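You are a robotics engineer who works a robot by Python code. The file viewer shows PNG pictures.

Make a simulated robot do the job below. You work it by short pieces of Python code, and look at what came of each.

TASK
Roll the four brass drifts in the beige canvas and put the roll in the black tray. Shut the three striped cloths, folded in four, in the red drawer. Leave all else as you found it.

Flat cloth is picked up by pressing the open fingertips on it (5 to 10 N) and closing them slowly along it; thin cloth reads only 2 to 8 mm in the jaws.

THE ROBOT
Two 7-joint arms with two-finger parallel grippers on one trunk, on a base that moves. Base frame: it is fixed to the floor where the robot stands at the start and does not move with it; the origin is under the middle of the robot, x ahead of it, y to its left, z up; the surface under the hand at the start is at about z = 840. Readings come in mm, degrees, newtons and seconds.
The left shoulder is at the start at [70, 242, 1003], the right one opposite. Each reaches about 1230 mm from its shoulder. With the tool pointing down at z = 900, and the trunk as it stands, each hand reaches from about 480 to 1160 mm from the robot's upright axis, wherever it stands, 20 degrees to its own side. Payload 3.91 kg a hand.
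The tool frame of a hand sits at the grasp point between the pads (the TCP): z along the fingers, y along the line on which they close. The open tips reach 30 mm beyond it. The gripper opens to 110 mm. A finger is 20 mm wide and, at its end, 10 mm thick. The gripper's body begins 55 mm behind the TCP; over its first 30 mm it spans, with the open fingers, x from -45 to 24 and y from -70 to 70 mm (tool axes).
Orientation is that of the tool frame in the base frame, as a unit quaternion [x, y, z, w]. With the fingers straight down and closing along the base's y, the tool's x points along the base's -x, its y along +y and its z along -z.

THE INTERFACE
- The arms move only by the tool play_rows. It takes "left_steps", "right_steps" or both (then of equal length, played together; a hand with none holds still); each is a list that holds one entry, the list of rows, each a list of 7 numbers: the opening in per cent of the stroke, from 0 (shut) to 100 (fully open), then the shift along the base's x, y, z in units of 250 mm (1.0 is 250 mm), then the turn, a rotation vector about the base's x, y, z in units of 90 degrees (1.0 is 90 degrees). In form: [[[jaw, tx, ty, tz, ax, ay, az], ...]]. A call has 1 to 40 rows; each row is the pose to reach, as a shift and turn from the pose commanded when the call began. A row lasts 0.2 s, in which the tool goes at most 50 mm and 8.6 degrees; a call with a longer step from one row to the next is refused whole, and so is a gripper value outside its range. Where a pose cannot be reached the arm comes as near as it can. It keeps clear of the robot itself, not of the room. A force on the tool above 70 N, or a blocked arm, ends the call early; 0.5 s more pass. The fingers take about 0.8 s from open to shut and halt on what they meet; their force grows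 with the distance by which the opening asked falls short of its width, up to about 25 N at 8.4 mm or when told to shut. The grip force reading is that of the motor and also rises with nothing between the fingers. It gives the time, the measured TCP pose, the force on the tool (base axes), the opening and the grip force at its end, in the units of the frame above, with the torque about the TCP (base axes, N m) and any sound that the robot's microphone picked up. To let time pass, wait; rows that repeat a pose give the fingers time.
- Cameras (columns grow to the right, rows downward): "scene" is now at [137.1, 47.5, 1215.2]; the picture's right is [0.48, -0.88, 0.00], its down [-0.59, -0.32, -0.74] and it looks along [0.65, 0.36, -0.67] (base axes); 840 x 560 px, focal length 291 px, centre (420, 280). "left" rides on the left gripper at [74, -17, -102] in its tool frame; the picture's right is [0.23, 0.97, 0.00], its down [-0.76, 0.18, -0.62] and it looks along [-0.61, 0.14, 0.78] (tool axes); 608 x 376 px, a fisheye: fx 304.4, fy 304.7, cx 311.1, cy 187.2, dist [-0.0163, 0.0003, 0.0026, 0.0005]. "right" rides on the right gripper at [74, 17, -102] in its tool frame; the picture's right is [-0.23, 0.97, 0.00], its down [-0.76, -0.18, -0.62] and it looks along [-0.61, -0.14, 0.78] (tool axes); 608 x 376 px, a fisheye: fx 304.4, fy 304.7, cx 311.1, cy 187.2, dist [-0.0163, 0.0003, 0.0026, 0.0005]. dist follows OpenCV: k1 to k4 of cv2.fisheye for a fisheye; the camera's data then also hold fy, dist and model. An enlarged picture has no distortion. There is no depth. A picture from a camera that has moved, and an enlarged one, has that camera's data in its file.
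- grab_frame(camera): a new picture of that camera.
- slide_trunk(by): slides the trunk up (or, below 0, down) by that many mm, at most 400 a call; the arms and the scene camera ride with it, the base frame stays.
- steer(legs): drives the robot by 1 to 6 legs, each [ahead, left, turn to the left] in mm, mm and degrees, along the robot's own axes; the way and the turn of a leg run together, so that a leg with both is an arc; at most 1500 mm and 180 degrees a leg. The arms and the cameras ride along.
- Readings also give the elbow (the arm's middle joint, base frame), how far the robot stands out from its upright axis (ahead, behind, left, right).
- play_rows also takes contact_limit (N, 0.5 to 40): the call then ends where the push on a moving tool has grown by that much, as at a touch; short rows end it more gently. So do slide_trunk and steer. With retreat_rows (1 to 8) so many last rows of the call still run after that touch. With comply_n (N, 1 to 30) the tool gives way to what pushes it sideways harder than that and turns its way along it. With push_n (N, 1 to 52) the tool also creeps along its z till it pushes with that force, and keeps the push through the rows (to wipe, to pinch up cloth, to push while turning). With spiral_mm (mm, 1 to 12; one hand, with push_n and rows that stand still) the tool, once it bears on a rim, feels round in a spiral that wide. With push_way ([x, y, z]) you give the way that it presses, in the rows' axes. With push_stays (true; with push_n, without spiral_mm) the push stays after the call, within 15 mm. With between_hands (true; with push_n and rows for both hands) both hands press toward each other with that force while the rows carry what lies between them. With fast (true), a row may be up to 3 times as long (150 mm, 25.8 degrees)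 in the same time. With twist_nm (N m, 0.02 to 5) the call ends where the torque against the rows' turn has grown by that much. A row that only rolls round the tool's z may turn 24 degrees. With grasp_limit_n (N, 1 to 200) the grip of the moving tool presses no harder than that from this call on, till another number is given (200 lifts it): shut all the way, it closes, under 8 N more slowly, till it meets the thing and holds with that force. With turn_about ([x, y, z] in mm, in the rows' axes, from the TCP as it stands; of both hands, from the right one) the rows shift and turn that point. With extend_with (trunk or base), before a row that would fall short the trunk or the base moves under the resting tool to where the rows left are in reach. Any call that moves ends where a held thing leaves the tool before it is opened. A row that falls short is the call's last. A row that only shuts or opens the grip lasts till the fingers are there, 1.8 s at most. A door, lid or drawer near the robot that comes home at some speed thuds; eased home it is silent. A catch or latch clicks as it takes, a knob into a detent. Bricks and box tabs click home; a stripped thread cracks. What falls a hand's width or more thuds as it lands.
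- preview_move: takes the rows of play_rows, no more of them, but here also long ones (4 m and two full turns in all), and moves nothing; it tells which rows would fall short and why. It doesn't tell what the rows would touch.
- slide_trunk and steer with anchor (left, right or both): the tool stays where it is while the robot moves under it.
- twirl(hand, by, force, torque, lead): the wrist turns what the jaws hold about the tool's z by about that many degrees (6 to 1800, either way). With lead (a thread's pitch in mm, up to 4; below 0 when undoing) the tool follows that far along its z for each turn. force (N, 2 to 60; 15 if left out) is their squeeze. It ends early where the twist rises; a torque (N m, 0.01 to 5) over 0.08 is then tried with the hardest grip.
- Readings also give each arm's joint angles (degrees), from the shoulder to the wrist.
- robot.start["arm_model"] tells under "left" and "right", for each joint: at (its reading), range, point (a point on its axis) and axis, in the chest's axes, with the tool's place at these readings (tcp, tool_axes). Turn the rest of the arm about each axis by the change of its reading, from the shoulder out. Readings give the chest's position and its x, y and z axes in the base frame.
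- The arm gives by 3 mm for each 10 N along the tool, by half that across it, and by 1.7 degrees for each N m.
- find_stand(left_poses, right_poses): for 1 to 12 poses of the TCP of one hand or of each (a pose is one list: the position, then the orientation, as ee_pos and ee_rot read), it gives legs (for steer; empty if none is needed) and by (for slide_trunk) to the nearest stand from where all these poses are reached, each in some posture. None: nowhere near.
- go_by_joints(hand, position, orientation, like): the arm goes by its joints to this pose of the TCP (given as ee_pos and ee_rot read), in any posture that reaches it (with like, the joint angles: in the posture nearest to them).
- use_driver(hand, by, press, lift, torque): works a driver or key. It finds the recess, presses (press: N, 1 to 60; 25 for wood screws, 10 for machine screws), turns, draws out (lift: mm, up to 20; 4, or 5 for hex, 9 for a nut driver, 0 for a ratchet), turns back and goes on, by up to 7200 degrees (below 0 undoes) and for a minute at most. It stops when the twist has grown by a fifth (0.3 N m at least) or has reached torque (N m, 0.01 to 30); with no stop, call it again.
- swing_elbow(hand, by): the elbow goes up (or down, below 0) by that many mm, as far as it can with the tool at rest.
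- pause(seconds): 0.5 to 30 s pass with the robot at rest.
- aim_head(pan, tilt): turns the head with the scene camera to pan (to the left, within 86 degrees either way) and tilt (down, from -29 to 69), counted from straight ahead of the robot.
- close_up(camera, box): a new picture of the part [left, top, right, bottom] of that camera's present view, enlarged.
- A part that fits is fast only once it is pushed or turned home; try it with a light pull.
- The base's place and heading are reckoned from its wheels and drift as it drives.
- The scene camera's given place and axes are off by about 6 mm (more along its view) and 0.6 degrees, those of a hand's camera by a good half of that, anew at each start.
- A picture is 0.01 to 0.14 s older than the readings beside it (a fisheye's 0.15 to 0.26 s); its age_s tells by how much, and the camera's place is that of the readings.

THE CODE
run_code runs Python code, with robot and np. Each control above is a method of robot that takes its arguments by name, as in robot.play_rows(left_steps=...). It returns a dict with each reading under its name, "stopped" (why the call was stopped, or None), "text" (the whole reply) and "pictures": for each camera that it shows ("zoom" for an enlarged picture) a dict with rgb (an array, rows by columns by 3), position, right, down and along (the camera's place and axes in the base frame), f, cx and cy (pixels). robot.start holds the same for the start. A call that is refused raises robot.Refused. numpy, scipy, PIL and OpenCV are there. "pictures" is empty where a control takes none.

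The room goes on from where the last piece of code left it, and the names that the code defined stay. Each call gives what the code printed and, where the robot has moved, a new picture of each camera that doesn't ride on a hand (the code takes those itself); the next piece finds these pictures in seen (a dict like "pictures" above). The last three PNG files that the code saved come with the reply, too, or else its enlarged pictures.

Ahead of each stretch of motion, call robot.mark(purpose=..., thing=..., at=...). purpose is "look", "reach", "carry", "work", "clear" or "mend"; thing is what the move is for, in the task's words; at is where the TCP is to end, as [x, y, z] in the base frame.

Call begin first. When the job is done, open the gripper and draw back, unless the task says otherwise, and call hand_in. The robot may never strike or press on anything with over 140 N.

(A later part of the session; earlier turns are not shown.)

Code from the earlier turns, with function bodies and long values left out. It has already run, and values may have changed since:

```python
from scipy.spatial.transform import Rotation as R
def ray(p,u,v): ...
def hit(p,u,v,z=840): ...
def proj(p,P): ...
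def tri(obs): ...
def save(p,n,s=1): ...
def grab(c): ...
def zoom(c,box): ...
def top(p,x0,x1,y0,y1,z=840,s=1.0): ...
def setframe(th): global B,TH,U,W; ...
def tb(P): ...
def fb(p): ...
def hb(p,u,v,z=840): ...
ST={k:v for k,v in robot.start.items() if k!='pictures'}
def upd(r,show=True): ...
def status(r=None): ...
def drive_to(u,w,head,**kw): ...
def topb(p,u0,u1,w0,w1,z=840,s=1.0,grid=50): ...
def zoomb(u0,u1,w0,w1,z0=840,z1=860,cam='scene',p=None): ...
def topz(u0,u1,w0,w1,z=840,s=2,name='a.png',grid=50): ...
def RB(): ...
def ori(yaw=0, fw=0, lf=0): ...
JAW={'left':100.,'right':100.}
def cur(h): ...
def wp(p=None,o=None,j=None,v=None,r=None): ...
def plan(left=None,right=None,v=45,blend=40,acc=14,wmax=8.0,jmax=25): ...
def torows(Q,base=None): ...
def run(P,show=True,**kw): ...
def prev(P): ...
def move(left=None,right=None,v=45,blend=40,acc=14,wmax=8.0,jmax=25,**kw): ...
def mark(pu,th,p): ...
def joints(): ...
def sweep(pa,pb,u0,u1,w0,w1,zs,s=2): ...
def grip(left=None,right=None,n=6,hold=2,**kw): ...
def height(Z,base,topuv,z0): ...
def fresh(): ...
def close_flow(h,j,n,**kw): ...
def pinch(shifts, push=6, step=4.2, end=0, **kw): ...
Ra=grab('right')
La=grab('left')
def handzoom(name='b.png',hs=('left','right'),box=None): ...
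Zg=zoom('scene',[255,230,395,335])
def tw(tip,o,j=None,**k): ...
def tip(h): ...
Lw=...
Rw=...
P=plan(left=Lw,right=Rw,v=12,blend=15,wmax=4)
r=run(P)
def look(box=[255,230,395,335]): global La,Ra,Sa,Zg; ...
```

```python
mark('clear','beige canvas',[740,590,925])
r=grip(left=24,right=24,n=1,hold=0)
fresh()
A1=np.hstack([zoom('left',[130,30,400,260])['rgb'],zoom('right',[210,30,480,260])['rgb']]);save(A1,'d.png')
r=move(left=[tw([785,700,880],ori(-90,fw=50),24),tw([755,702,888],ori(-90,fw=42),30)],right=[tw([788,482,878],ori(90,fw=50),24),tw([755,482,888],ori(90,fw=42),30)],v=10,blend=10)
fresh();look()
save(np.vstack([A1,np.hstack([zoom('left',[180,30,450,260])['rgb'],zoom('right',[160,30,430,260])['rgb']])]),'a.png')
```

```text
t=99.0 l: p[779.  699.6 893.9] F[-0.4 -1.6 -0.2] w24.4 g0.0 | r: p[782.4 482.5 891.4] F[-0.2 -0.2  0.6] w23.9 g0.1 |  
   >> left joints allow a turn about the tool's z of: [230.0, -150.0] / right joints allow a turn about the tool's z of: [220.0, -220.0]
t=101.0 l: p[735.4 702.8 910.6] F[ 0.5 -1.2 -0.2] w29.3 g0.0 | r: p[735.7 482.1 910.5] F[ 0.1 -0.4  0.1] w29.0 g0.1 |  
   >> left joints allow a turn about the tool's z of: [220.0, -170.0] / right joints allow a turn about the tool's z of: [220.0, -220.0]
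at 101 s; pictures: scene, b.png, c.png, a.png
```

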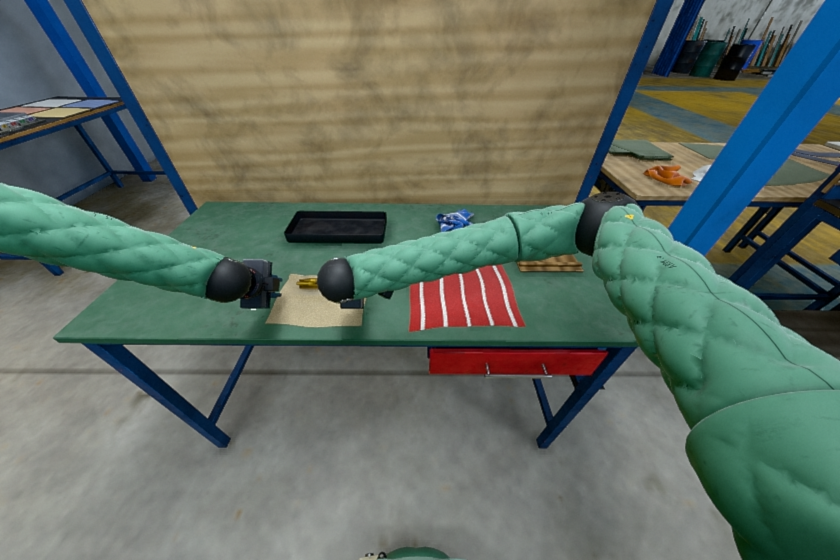

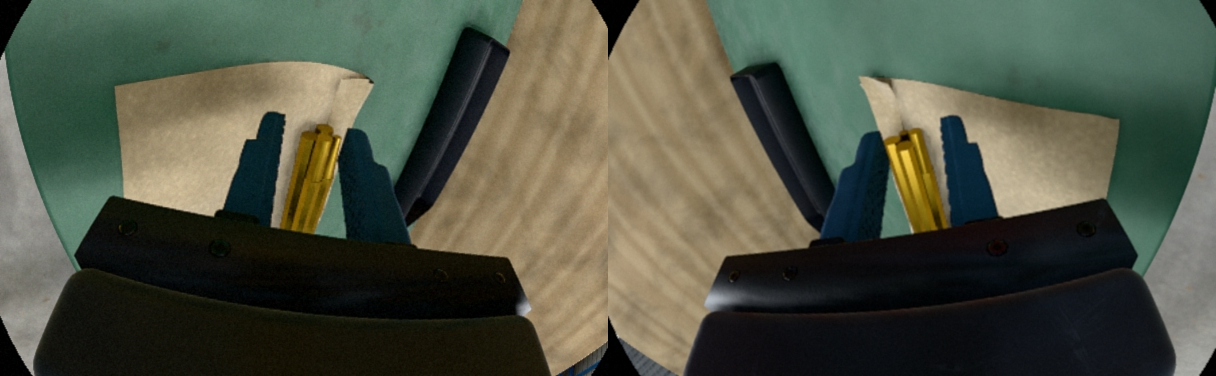

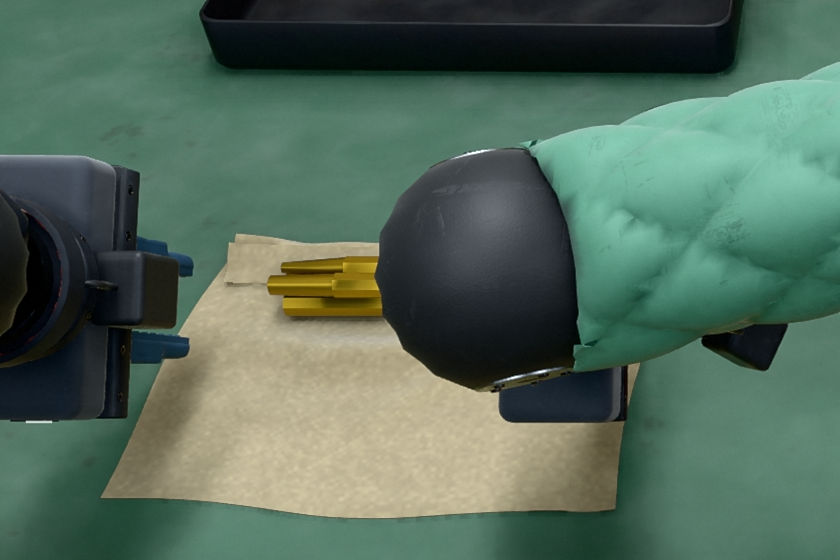

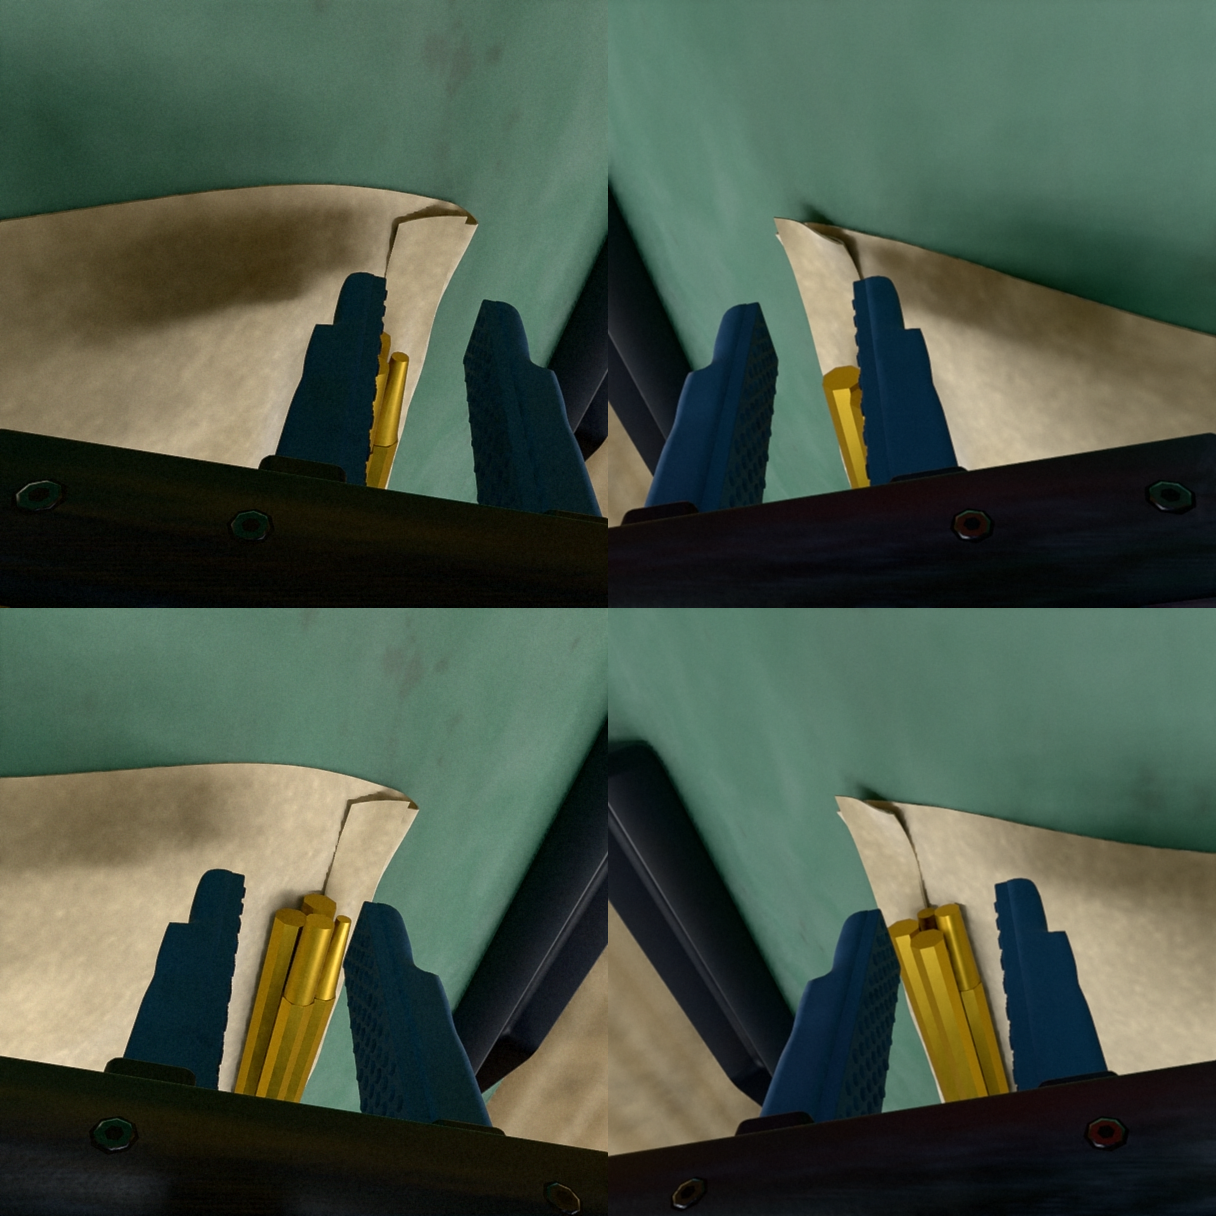

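```python
mark('mend','beige canvas',[845,590,900])
r=move(left=[tw([790,702,905],ori(-90,fw=25),24),wp([842,699,905],ori(-90),22)],right=[tw([790,482,905],ori(90,fw=25),24),wp([842,483,905],ori(90),22)],blend=30)
fresh();look([275,245,385,320]);joints()
save(np.hstack([topb(La,760,920,620,760,z=842,s=4,grid=20),topb(Ra,760,920,420,560,z=842,s=4,grid=20)]),'a.png')
save(np.hstack([zoom('left',[200,40,400,200])['rgb'],zoom('right',[210,40,410,200])['rgb']]),'b.png')
```

```text
t=103.3 l: p[842.  698.8 905.1] F[-0.1  0.3 -0.3] w23.2 g0.0 | r: p[841.6 483.1 904.8] F[-0.5 -0.1  0.3] w22.1 g0.0 |  
   >> left joints allow a turn about the tool's z of: [120.0, -230.0] / right joints allow a turn about the tool's z of: [190.0, -150.0]
left [-58.6, 141.2, 27.6, 97.7, 114.8, -48.8, -54.0] elbow [ 497.1  896.5 1420. ]
right [81.0, 11.0, -90.5, 82.6, 81.2, -86.4, -18.3] elbow [ 638.7   18.6 1139. ]
at 103 s; pictures: scene, c.png, a.png, b.png
```

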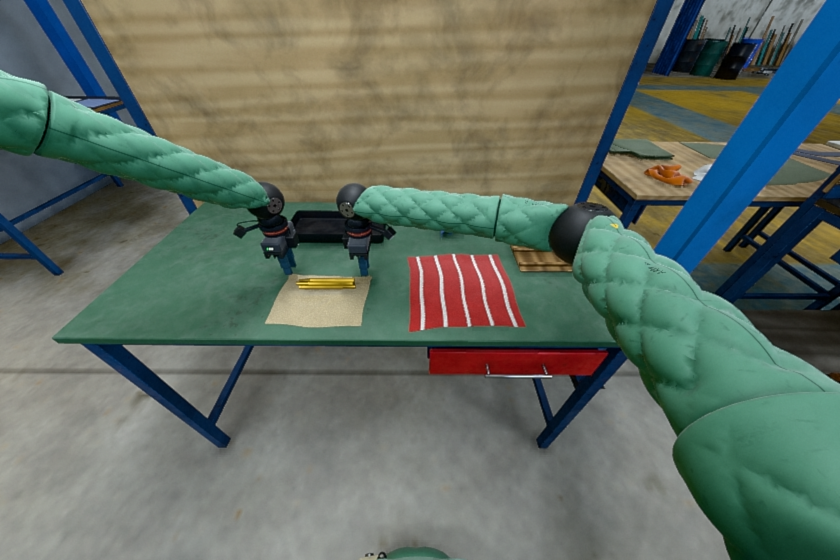

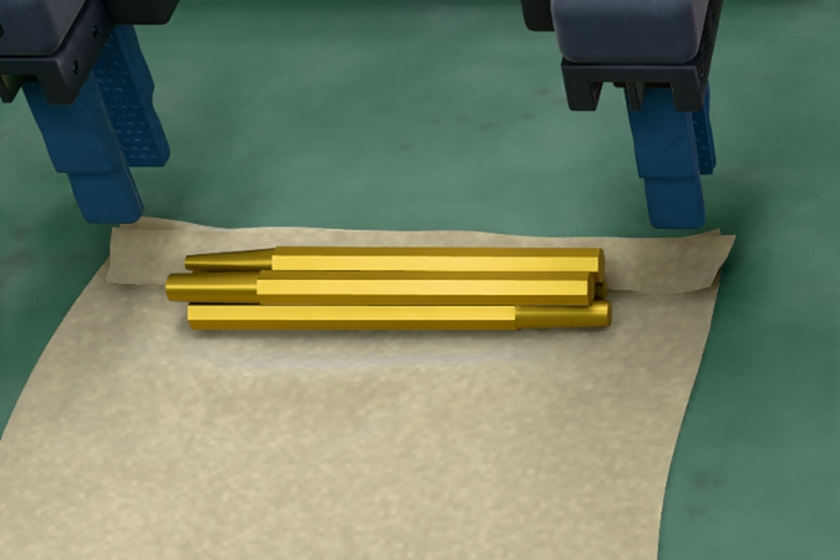

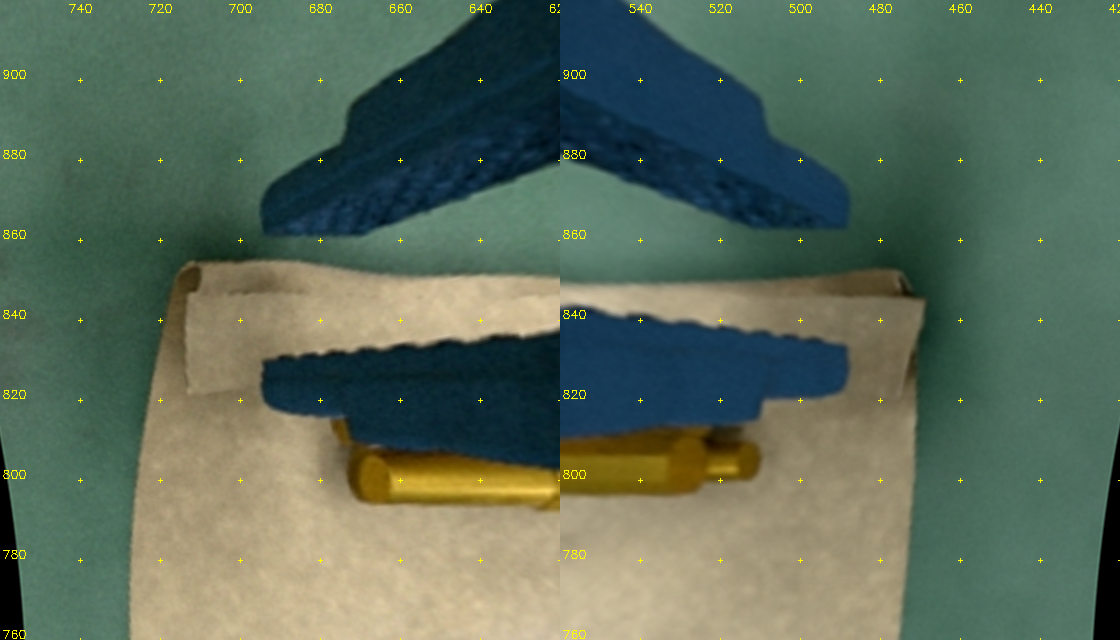

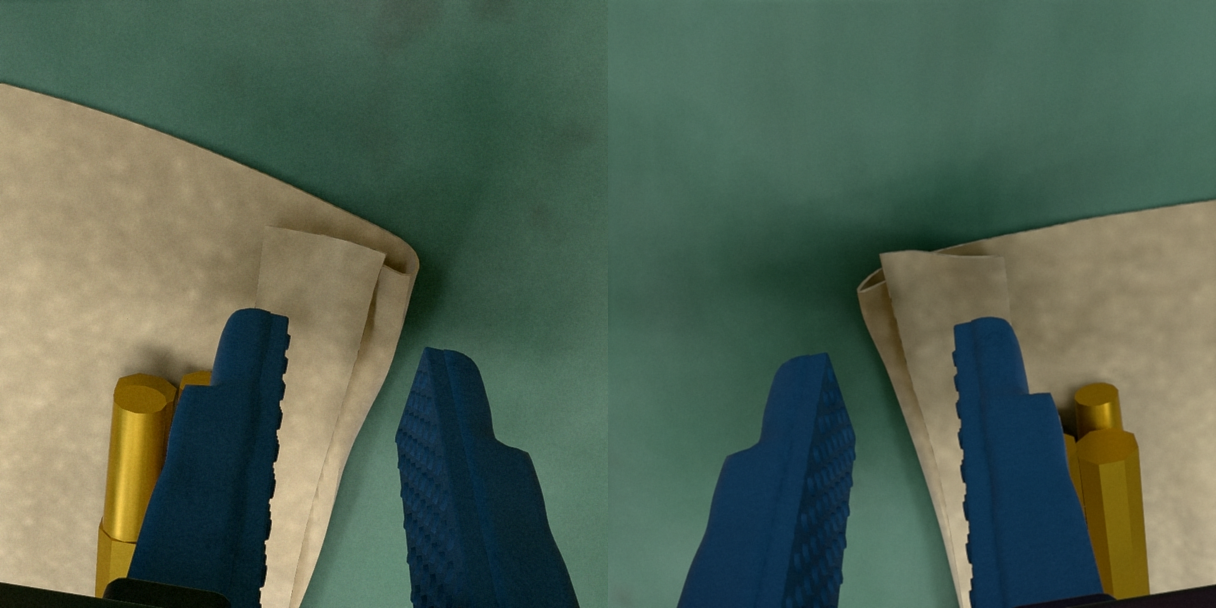

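```python
mark('mend','beige canvas',[875,590,872])
r=move(left=[wp([835.5,699,875],ori(-90),18)],right=[wp([831.5,485,875],ori(90),18)],v=20)
def stroke(shifts,push=3,n=8,pre=3,**kw):
    args={}
    for h,s in shifts.items():
        s=np.array(s,float);rows=[[JAW[h],0,0,0,0,0,0]]*pre
        for i in range(1,n+1):
            f=(1-np.cos(np.pi*i/n))/2;rows.append([JAW[h]]+[float(x) for x in fb(s*f)/250]+[0,0,0])
        args[h+'_steps']=[rows]
    return upd(robot.play_rows(**args,push_n=push,**kw))
r=stroke({'left':[44,0,0],'right':[44,-1,0]},push=2.5,n=9)
fresh();look([275,245,385,320])
save(np.hstack([topb(La,760,920,620,760,z=842,s=4,grid=20),topb(Ra,760,920,420,560,z=842,s=4,grid=20)]),'a.png')
save(np.hstack([zoom('left',[200,40,400,200])['rgb'],zoom('right',[210,40,410,200])['rgb']]),'b.png')
```

```text
t=105.0 l: p[835.  698.4 874.2] F[0.  0.  0.1] w16.2 g0.0 | r: p[831.7 485.  875. ] F[-0.5 -0.1  0. ] w18.1 g0.1 |  
   >> left joints allow a turn about the tool's z of: [120.0, -230.0] / right joints allow a turn about the tool's z of: [210.0, -150.0]
t=107.8 l: p[879.6 698.8 871.4] F[-1.5 -0.3  2.1] w18.8 g0.6 | r: p[875.3 483.8 872.7] F[-1.2 -0.1  2.1] w18.2 g0.8 |  
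   >> left joints allow a turn about the tool's z of: [110.0, -230.0] / right joints allow a turn about the tool's z of: [200.0, -140.0]
at 108 s; pictures: scene, c.png, a.png, b.png
```

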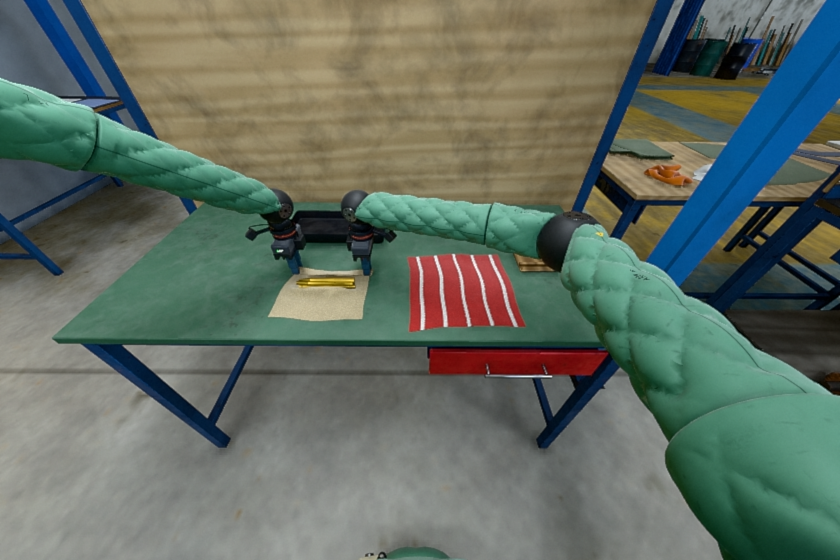

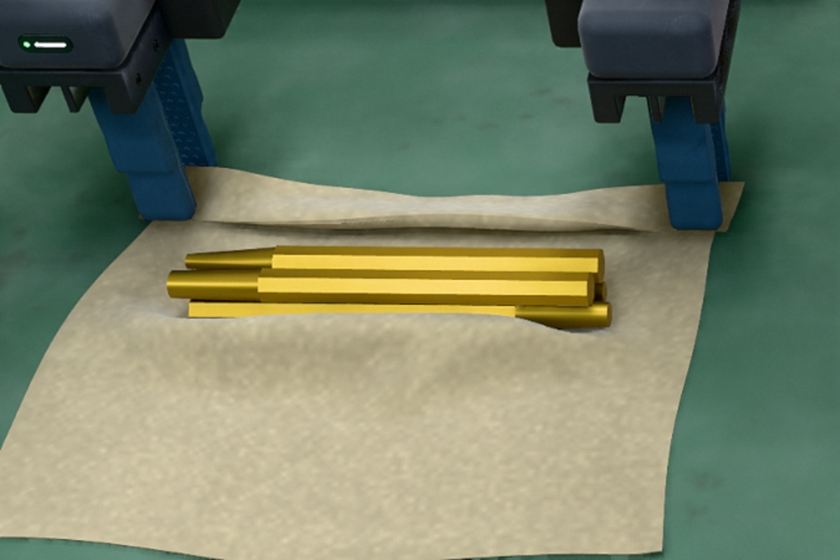

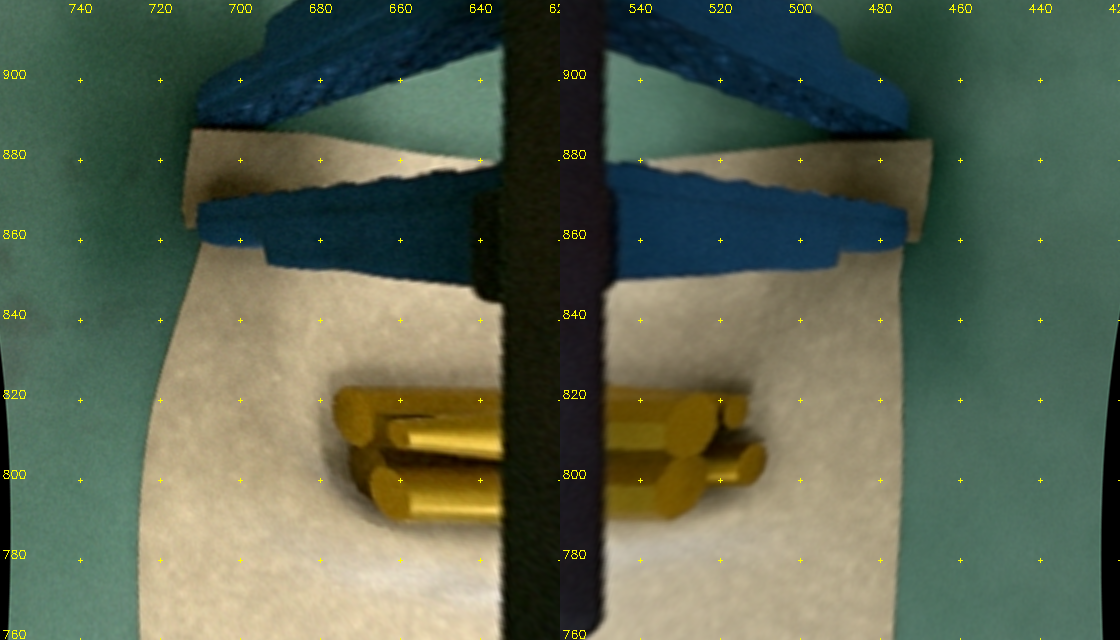

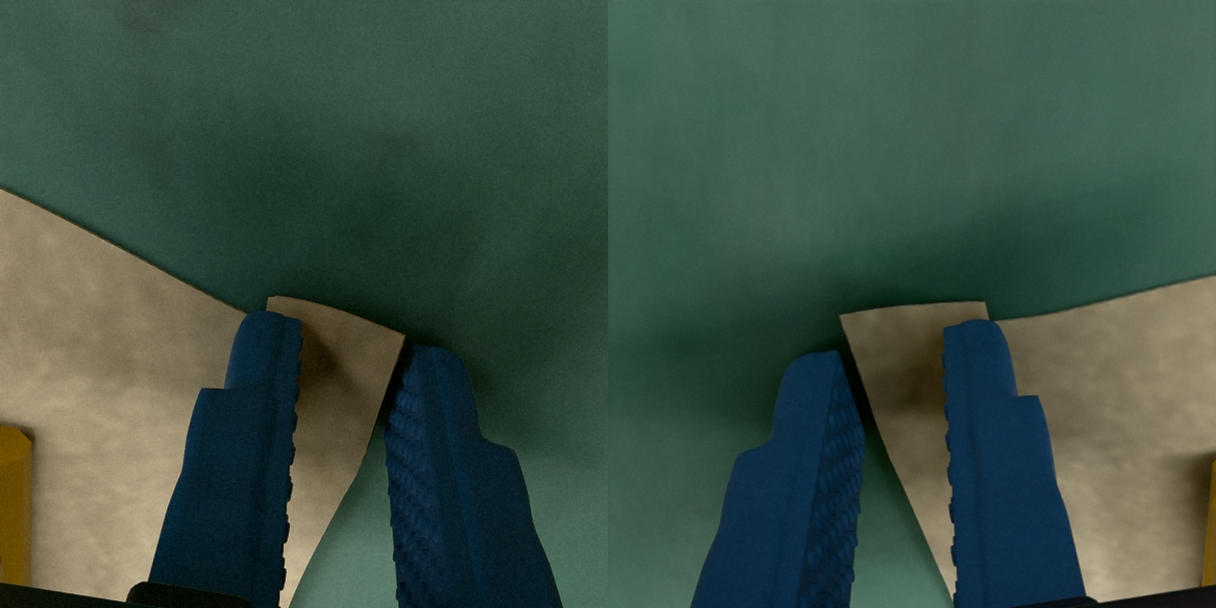

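```python
P=plan(left=[wp([878,695,890],ori(-90)),wp([869,664,890]),wp([868,660,877])],right=[wp([873,488,890],ori(90)),wp([864,530,890]),wp([863,533,877])],v=20,blend=10)
prev(P)
r=run(P)
fresh()
save(np.hstack([zoom('left',[200,40,400,200])['rgb'],zoom('right',[210,40,410,200])['rgb']]),'b.png')
La=grab('left');Ra=grab('right')
save(np.hstack([topb(La,760,920,620,760,z=843,s=4,grid=20),topb(Ra,760,920,420,560,z=843,s=4,grid=20)]),'a.png')
save(zoom('scene',[275,245,385,320]),'c.png')
```

```text
5 rows: every row is in reach
t=109.3 l: p[867.2 659.3 876.1] F[ 0.1 -0.1 -0.4] w18.6 g0.1 | r: p[862.6 533.6 876.9] F[-0.5  0.1  0.5] w18.1 g0.1 |  
   >> left joints allow a turn about the tool's z of: [120.0, -220.0] / right joints allow a turn about the tool's z of: [200.0, -150.0]
at 109 s; pictures: scene, b.png, a.png, c.png
```

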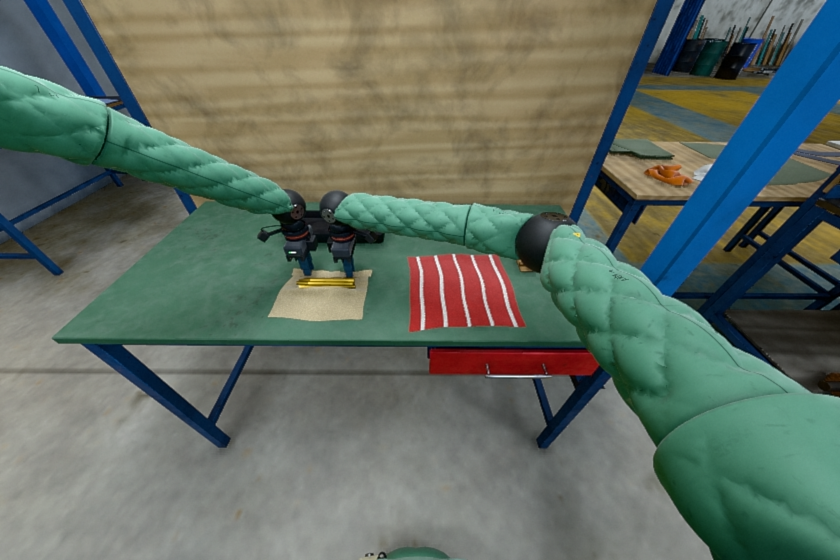

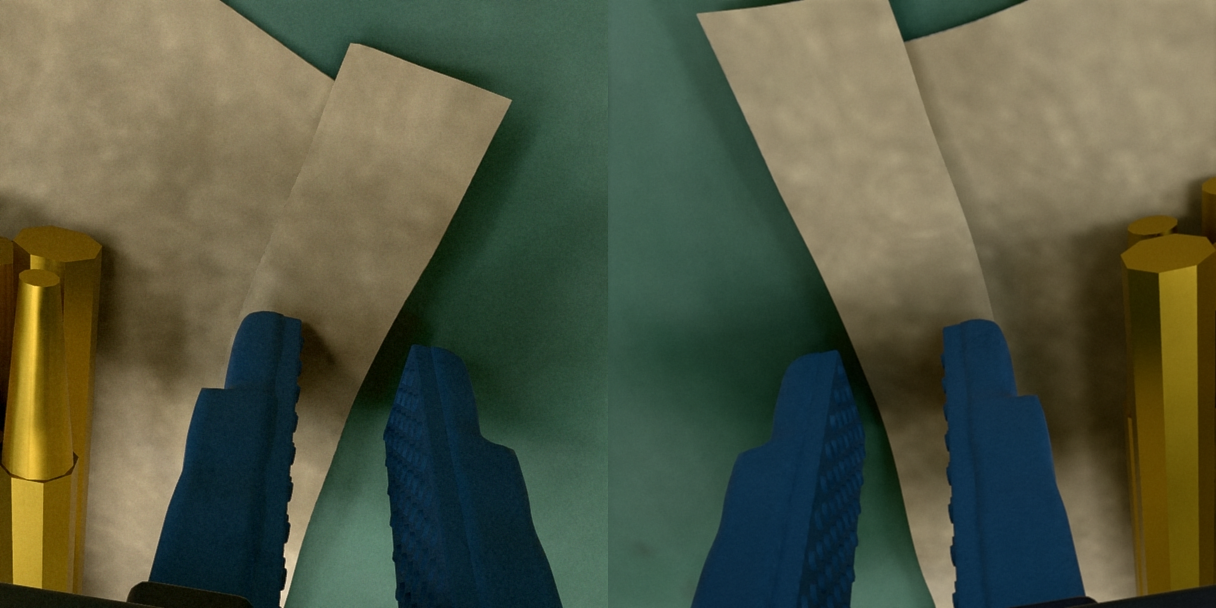

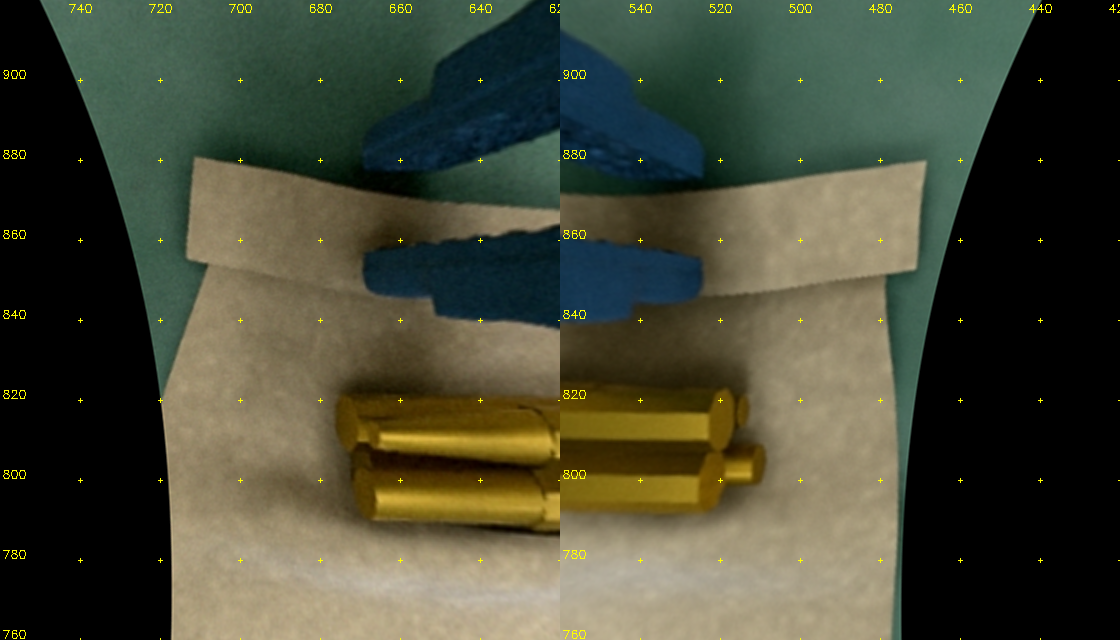

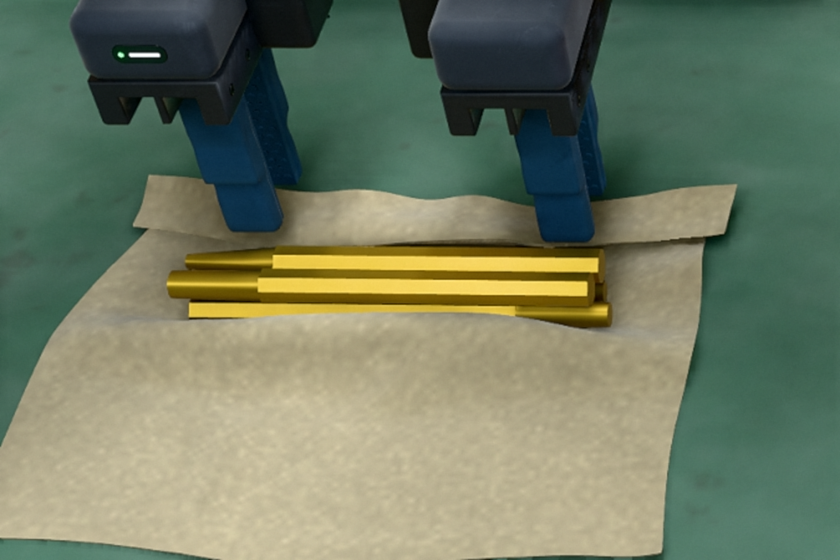

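```python
r=move(left=[wp([864,659,874])],right=[wp([861,533.5,874.5])],v=10)
r=stroke({'left':[42,0,0],'right':[42,0,0]},push=2,n=10)
fresh()
def look2(u0=760,u1=940,box=[265,240,395,330],z=842):
    global La,Ra,Zg
    save(np.hstack([zoom('left',[170,20,420,220])['rgb'],zoom('right',[190,20,440,220])['rgb']]),'b.png')
    La=grab('left');Ra=grab('right')
    save(np.hstack([topb(La,u0,u1,610,750,z=z,s=4,grid=20),topb(Ra,u0,u1,440,580,z=z,s=4,grid=20)]),'a.png')
    Zg=zoom('scene',box);save(Zg,'c.png')
look2()
```

```text
t=110.1 l: p[864.3 659.1 874.1] F[ 0.1 -0.1 -0.3] w18.6 g0.0 | r: p[861.8 533.5 874. ] F[-1.4  0.2  0.8] w18.1 g0.2 |  
   >> left joints allow a turn about the tool's z of: [120.0, -220.0] / right joints allow a turn about the tool's z of: [200.0, -150.0]
t=112.4 l: p[886.9 660.2 871.1] F[-0.6 -0.5  0.6] w18.8 g0.3 | r: p[889.1 533.8 871.9] F[-0.8 -0.4  0.4] w18.1 g0.1 |  
   >> left hand out of reach, approached as far as the arm can: row 9 (row 9: joint 1, 2 at its end (1 is at the shoulder); short by 4.0 mm and 0.0 degrees) / left joints allow a turn about the tool's z of: [110.0, -220.0] / right joints allow a turn about the tool's z of: [200.0, -140.0]
at 113 s; pictures: scene, b.png, a.png, c.png
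```

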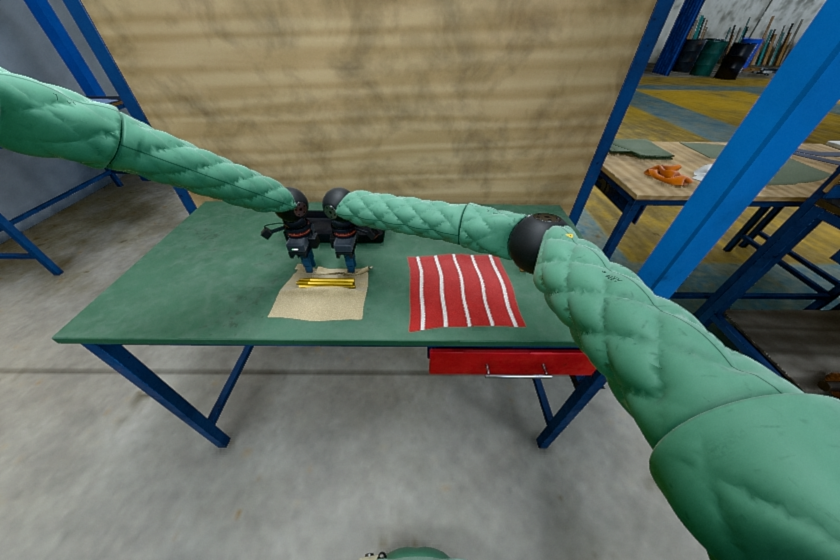

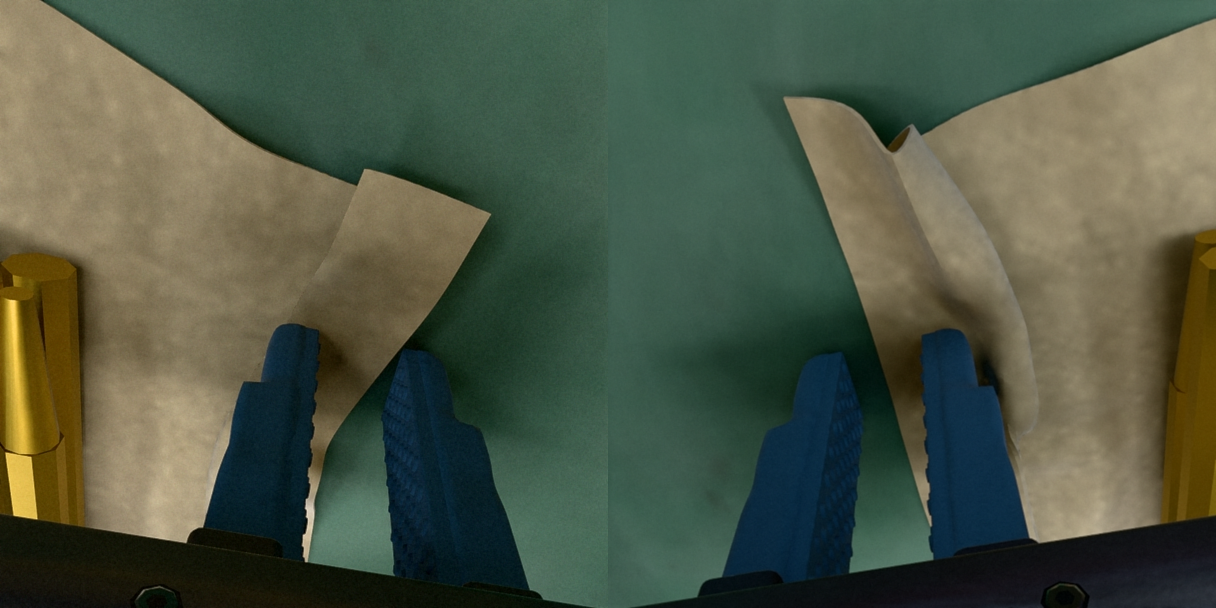

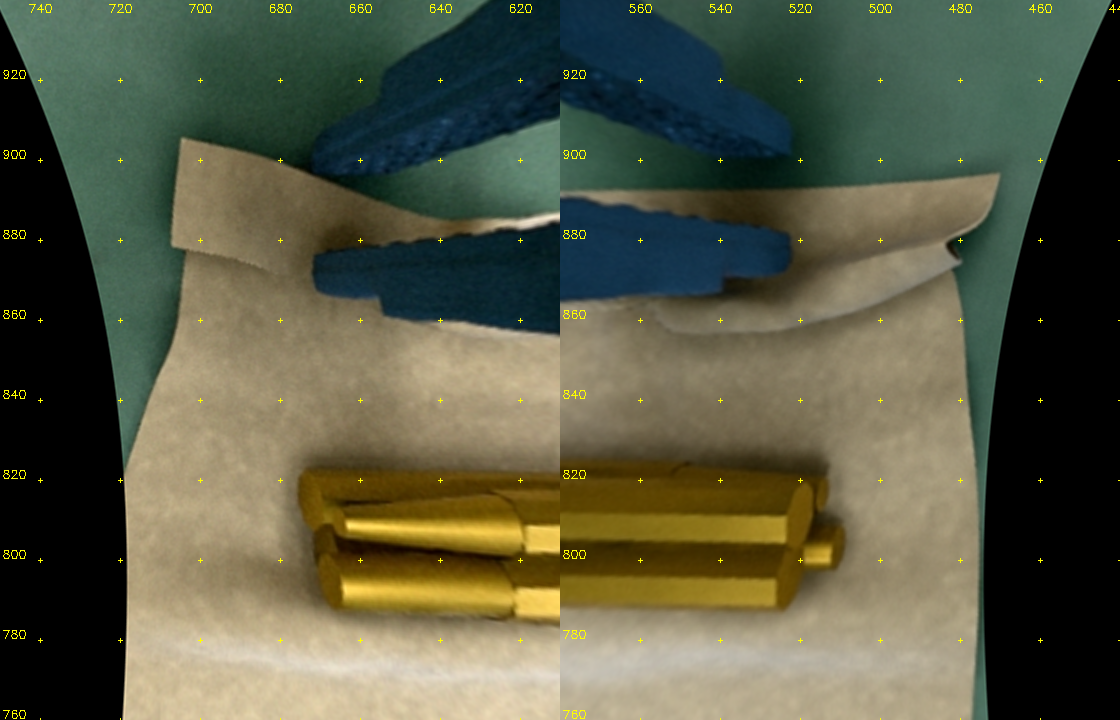

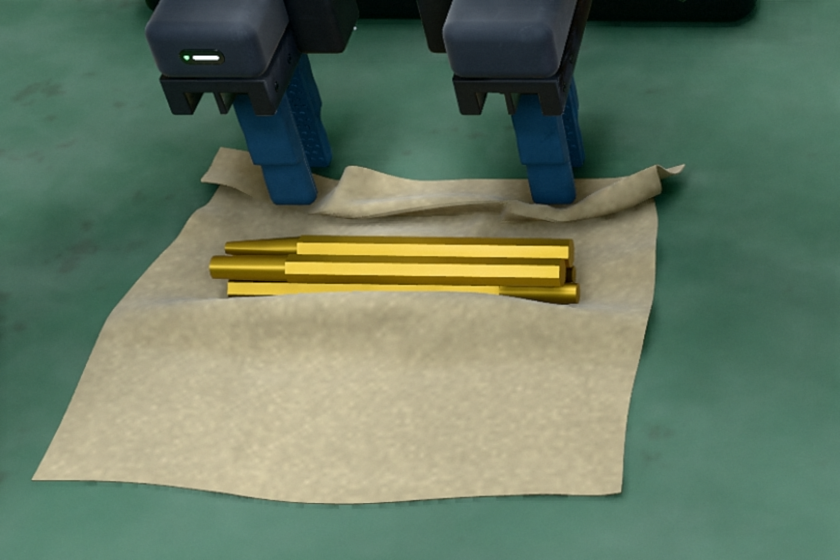

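```python
AM=robot.start['arm_model']
def fk(h,q,chest=None):
    m=AM[h];Rm=np.eye(3);t=np.zeros(3);pts=[]
    for i in range(7):
        a=np.array(m['axis'][i]);a/=np.linalg.norm(a);p=np.array(m['point'][i]);Ri=R.from_rotvec(a*np.radians(q[i]-m['at'][i])).as_matrix()
        pts.append(Rm@p+t)
        t=t+Rm@(p-Ri@p);Rm=Rm@Ri
    C=np.array(ST['chest axes']).T;c=np.array(ST['chest position'])
    P=C@(Rm@np.array(m['tcp'])+t)+c;O=C@Rm@np.array(m['tool_axes']).T
    return tb(P),RB().inv()*R.from_matrix(O),tb(np.array(pts)@C.T+c)
from scipy.optimize import least_squares
def ik(h,p,o,q0,wq=0.02):
    rg=np.array(AM[h]['range']);q0=np.clip(q0,rg[:,0]+1,rg[:,1]-1)
    def f(q):
        P,O,_=fk(h,q);return np.r_[P-p,np.degrees((O*o.inv()).as_rotvec())*3,(q-q0)*wq]
    s=least_squares(f,q0,bounds=(rg[:,0],rg[:,1]));return s.x,np.linalg.norm(s.fun[:6])
for h in('left','right'):
    P,O,pts=fk(h,ST[h+'_joint angles']);print(h,ST[h+'_joint angles'],P,cur(h)[0],np.degrees((O*cur(h)[1].inv()).magnitude()),pts[3])
q1,e=ik('left',np.array([880,660,930]),ori(-90),np.array([82,30,-90,85,82,-85,-20.]));print(q1,e,fk('left',q1)[2][3])
for ps in([880,700,950],[700,800,1000],[560,800,1000],[500,800,1000]):
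    q0,e=ik('left',np.array(ps),ori(-90),np.array(ST['left_joint angles']));print(ps,q0,e)
    q2,e=ik('left',np.array(ps),ori(-90),q1);print('  ->',q2,e)
    for qq in(q2,q1): print('   ',np.array([fk('left',q0+(qq-q0)*t)[0] for t in(.25,.5,.75)]).round().tolist())
```

```text
left [-65.4, 145.6, 32.0, 90.7, 115.8, -48.8, -53.8] [881.6 657.1 879.9] [886.9 660.2 871.1] 0.5960862708812051 [ 546.2  859.2 1383.6]
right [78.6, 3.1, -89.5, 68.8, 78.7, -85.5, -24.2] [883.4 531.5 880.1] [889.1 533.8 871.9] 0.484086713687443 [ 644.8   92.6 1113.9]
[ 82.2  50.6 -89.6  92.   84.7 -84.4 -48.1] 0.00457122291695349 [ 485.9  964.2 1172. ]
[880, 700, 950] [-59.6 141.4  31.8  91.5 117.7 -54.6 -58.1] 0.0013944688903284662
  -> [ 83.3  53.3 -89.   91.5  85.8 -85.5 -51.4] 0.0006165596911527482
    [[742.0, 1079.0, 1082.0], [628.0, 1149.0, 951.0], [735.0, 953.0, 846.0]]
    [[739.0, 1081.0, 1072.0], [628.0, 1139.0, 930.0], [739.0, 926.0, 824.0]]
[700, 800, 1000] [-35.5 125.6  13.8 114.2 108.6 -55.4 -55.9] 0.006030706397747696
  -> [ 84.8  75.4 -87.6 114.2  87.7 -88.  -51. ] 0.002617324311118178
    [[625.0, 953.0, 1036.0], [590.0, 973.0, 991.0], [631.0, 897.0, 960.0]]
    [[641.0, 990.0, 994.0], [649.0, 981.0, 889.0], [759.0, 829.0, 845.0]]
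[560, 800, 1000] [-18.8 135.7 -11.3 131.  110.4 -38.5 -55.4] 0.010980323589866975
  -> [ 83.9  88.5 -87.9 131.   87.1 -86.8 -47.2] 0.004508513969066777
    [[506.0, 893.0, 1028.0], [481.0, 904.0, 1002.0], [507.0, 859.0, 979.0]]
    [[562.0, 942.0, 985.0], [613.0, 939.0, 892.0], [741.0, 816.0, 850.0]]
[500, 800, 1000] [-15.1 141.1 -19.7 137.4 110.  -30.7 -56. ] 0.012650921069350198
  -> [ 83.4  94.6 -88.3 137.4  86.7 -86.2 -46.8] 0.005393999833347598
    [[451.0, 874.0, 1026.0], [428.0, 882.0, 1005.0], [451.0, 846.0, 984.0]]
    [[524.0, 929.0, 981.0], [590.0, 931.0, 889.0], [730.0, 816.0, 848.0]]
at 113 s; pictures: none, as the robot has not moved
```

```python
mark('mend','beige canvas',[870,665,930])
r=move(left=[wp([878,664,915],ori(-90),r=25),wp([690,790,1010])])
def goj(h,p,o,like=None):
    kw={} if like is None else dict(like=[float(x) for x in like])
    return upd(robot.go_by_joints(hand=h,position=[float(x) for x in fb(p)],orientation=[float(x) for x in (RB()*o).as_quat()],**kw))
try: r=goj('left',[872,675,945],ori(-90),q1)
except robot.Refused as e: print('refused',e)
joints()
```

```text
t=114.9 l: p[ 691.7  789.2 1009. ] F[ 0.2 -0.2 -0.3] w18.6 g0.0 | r: p[889.3 533.4 871.8] F[-0.6 -0.2  0.3] w18.1 g0.4 |  
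   >> left joints allow a turn about the tool's z of: [120.0, -240.0]
t=123.3 l: p[871.8 675.2 944.9] F[-0.4 -0.1 -0.2] w18.6 g0.0 | r: p[889.  533.7 871.9] F[-0.6 -0.4  0.2] w18.1 g0.1 |  
left [81.2, 52.7, -85.8, 94.7, 84.1, -87.1, -47.9] elbow [ 464.5  978.8 1170. ]
right [78.6, 3.2, -89.4, 68.9, 78.7, -85.5, -24.2] elbow [ 639.1   92.  1116. ]
at 123 s; pictures: scene
```

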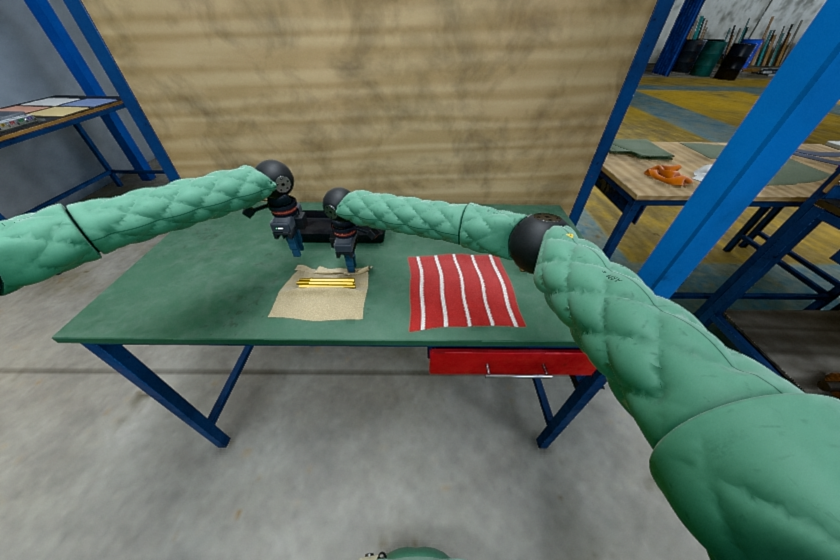

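```python
fresh();look2();save(zoom('scene',[285,255,380,300]),'c.png')
```

```text
at 123 s; pictures: b.png, a.png, c.png
```

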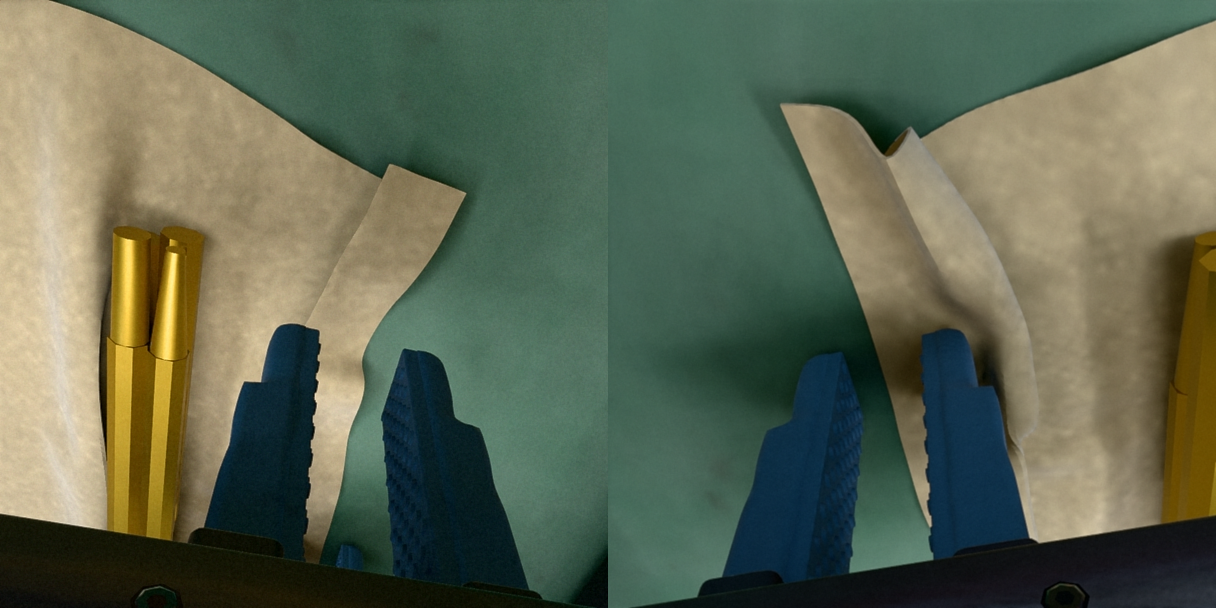

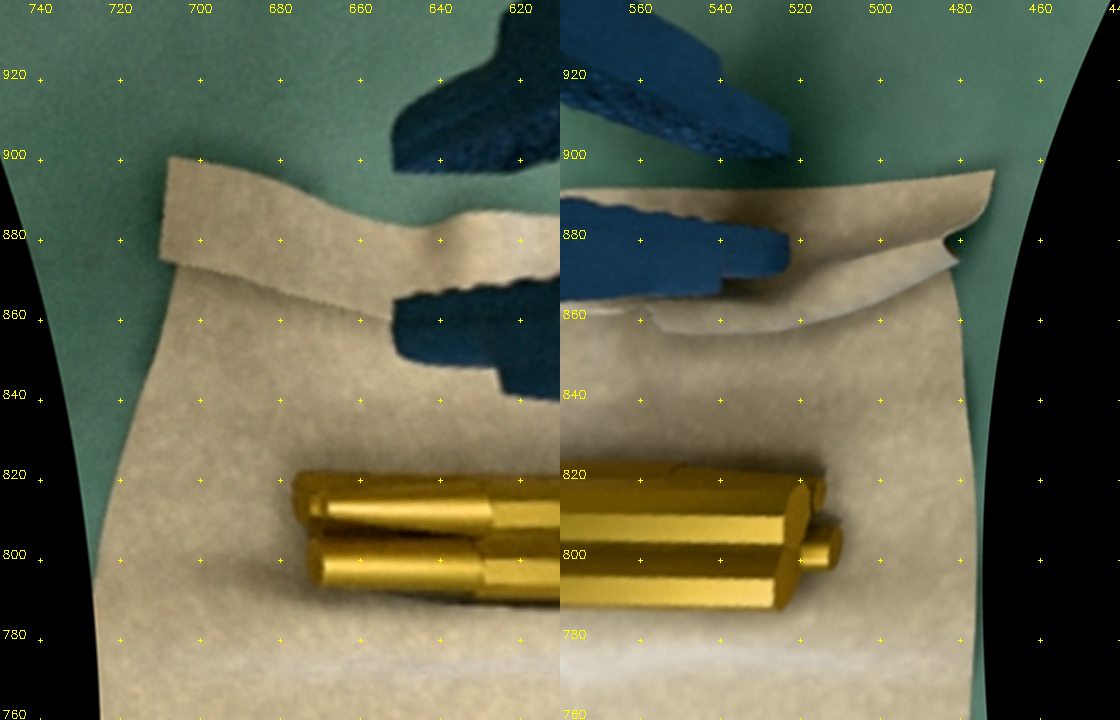

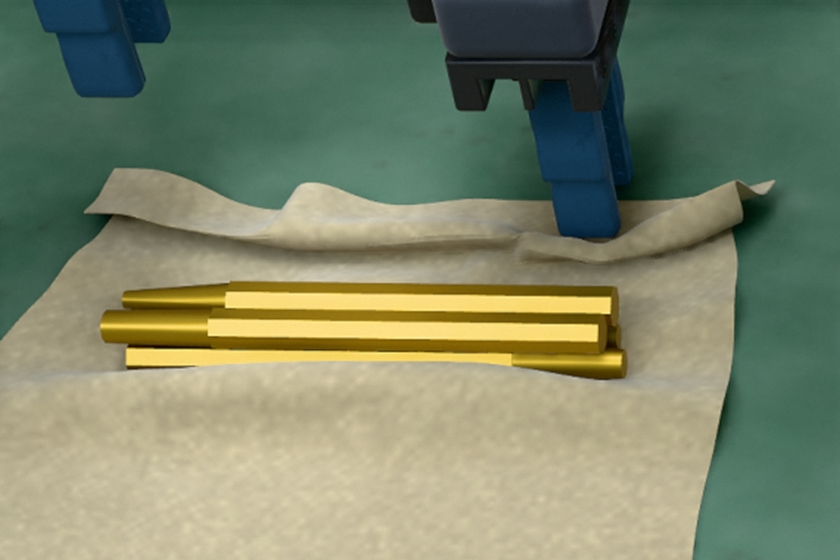

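```python
r=move(left=[wp([896,672,890],ori(-90)),wp([896.5,672,873])],v=25,blend=10)
fresh();La=grab('left');A0=topb(La,800,940,620,740,z=842,s=4,grid=20)
r=stroke({'left':[34,3,0],'right':[28,-3,0]},push=3,n=9,pre=3)
fresh();look2();save(zoom('scene',[285,250,380,300]),'c.png')
```

```text
t=124.7 l: p[896.9 671.6 873.1] F[ 0.2 -0.4 -0.1] w18.6 g0.1 | r: p[888.9 533.6 871.8] F[-0.5 -0.4  0.4] w18.1 g0.0 |  
   >> left joints allow a turn about the tool's z of: [120.0, -220.0]
t=127.5 l: p[930.2 674.  870.3] F[-1.5  0.1  3.2] w18.8 g0.6 | r: p[916.7 530.8 871.6] F[-2.3  0.3  3. ] w18.3 g0.7 |  
   >> left joints allow a turn about the tool's z of: [110.0, -230.0] / right joints allow a turn about the tool's z of: [220.0, -140.0]
at 128 s; pictures: scene, b.png, a.png, c.png
```

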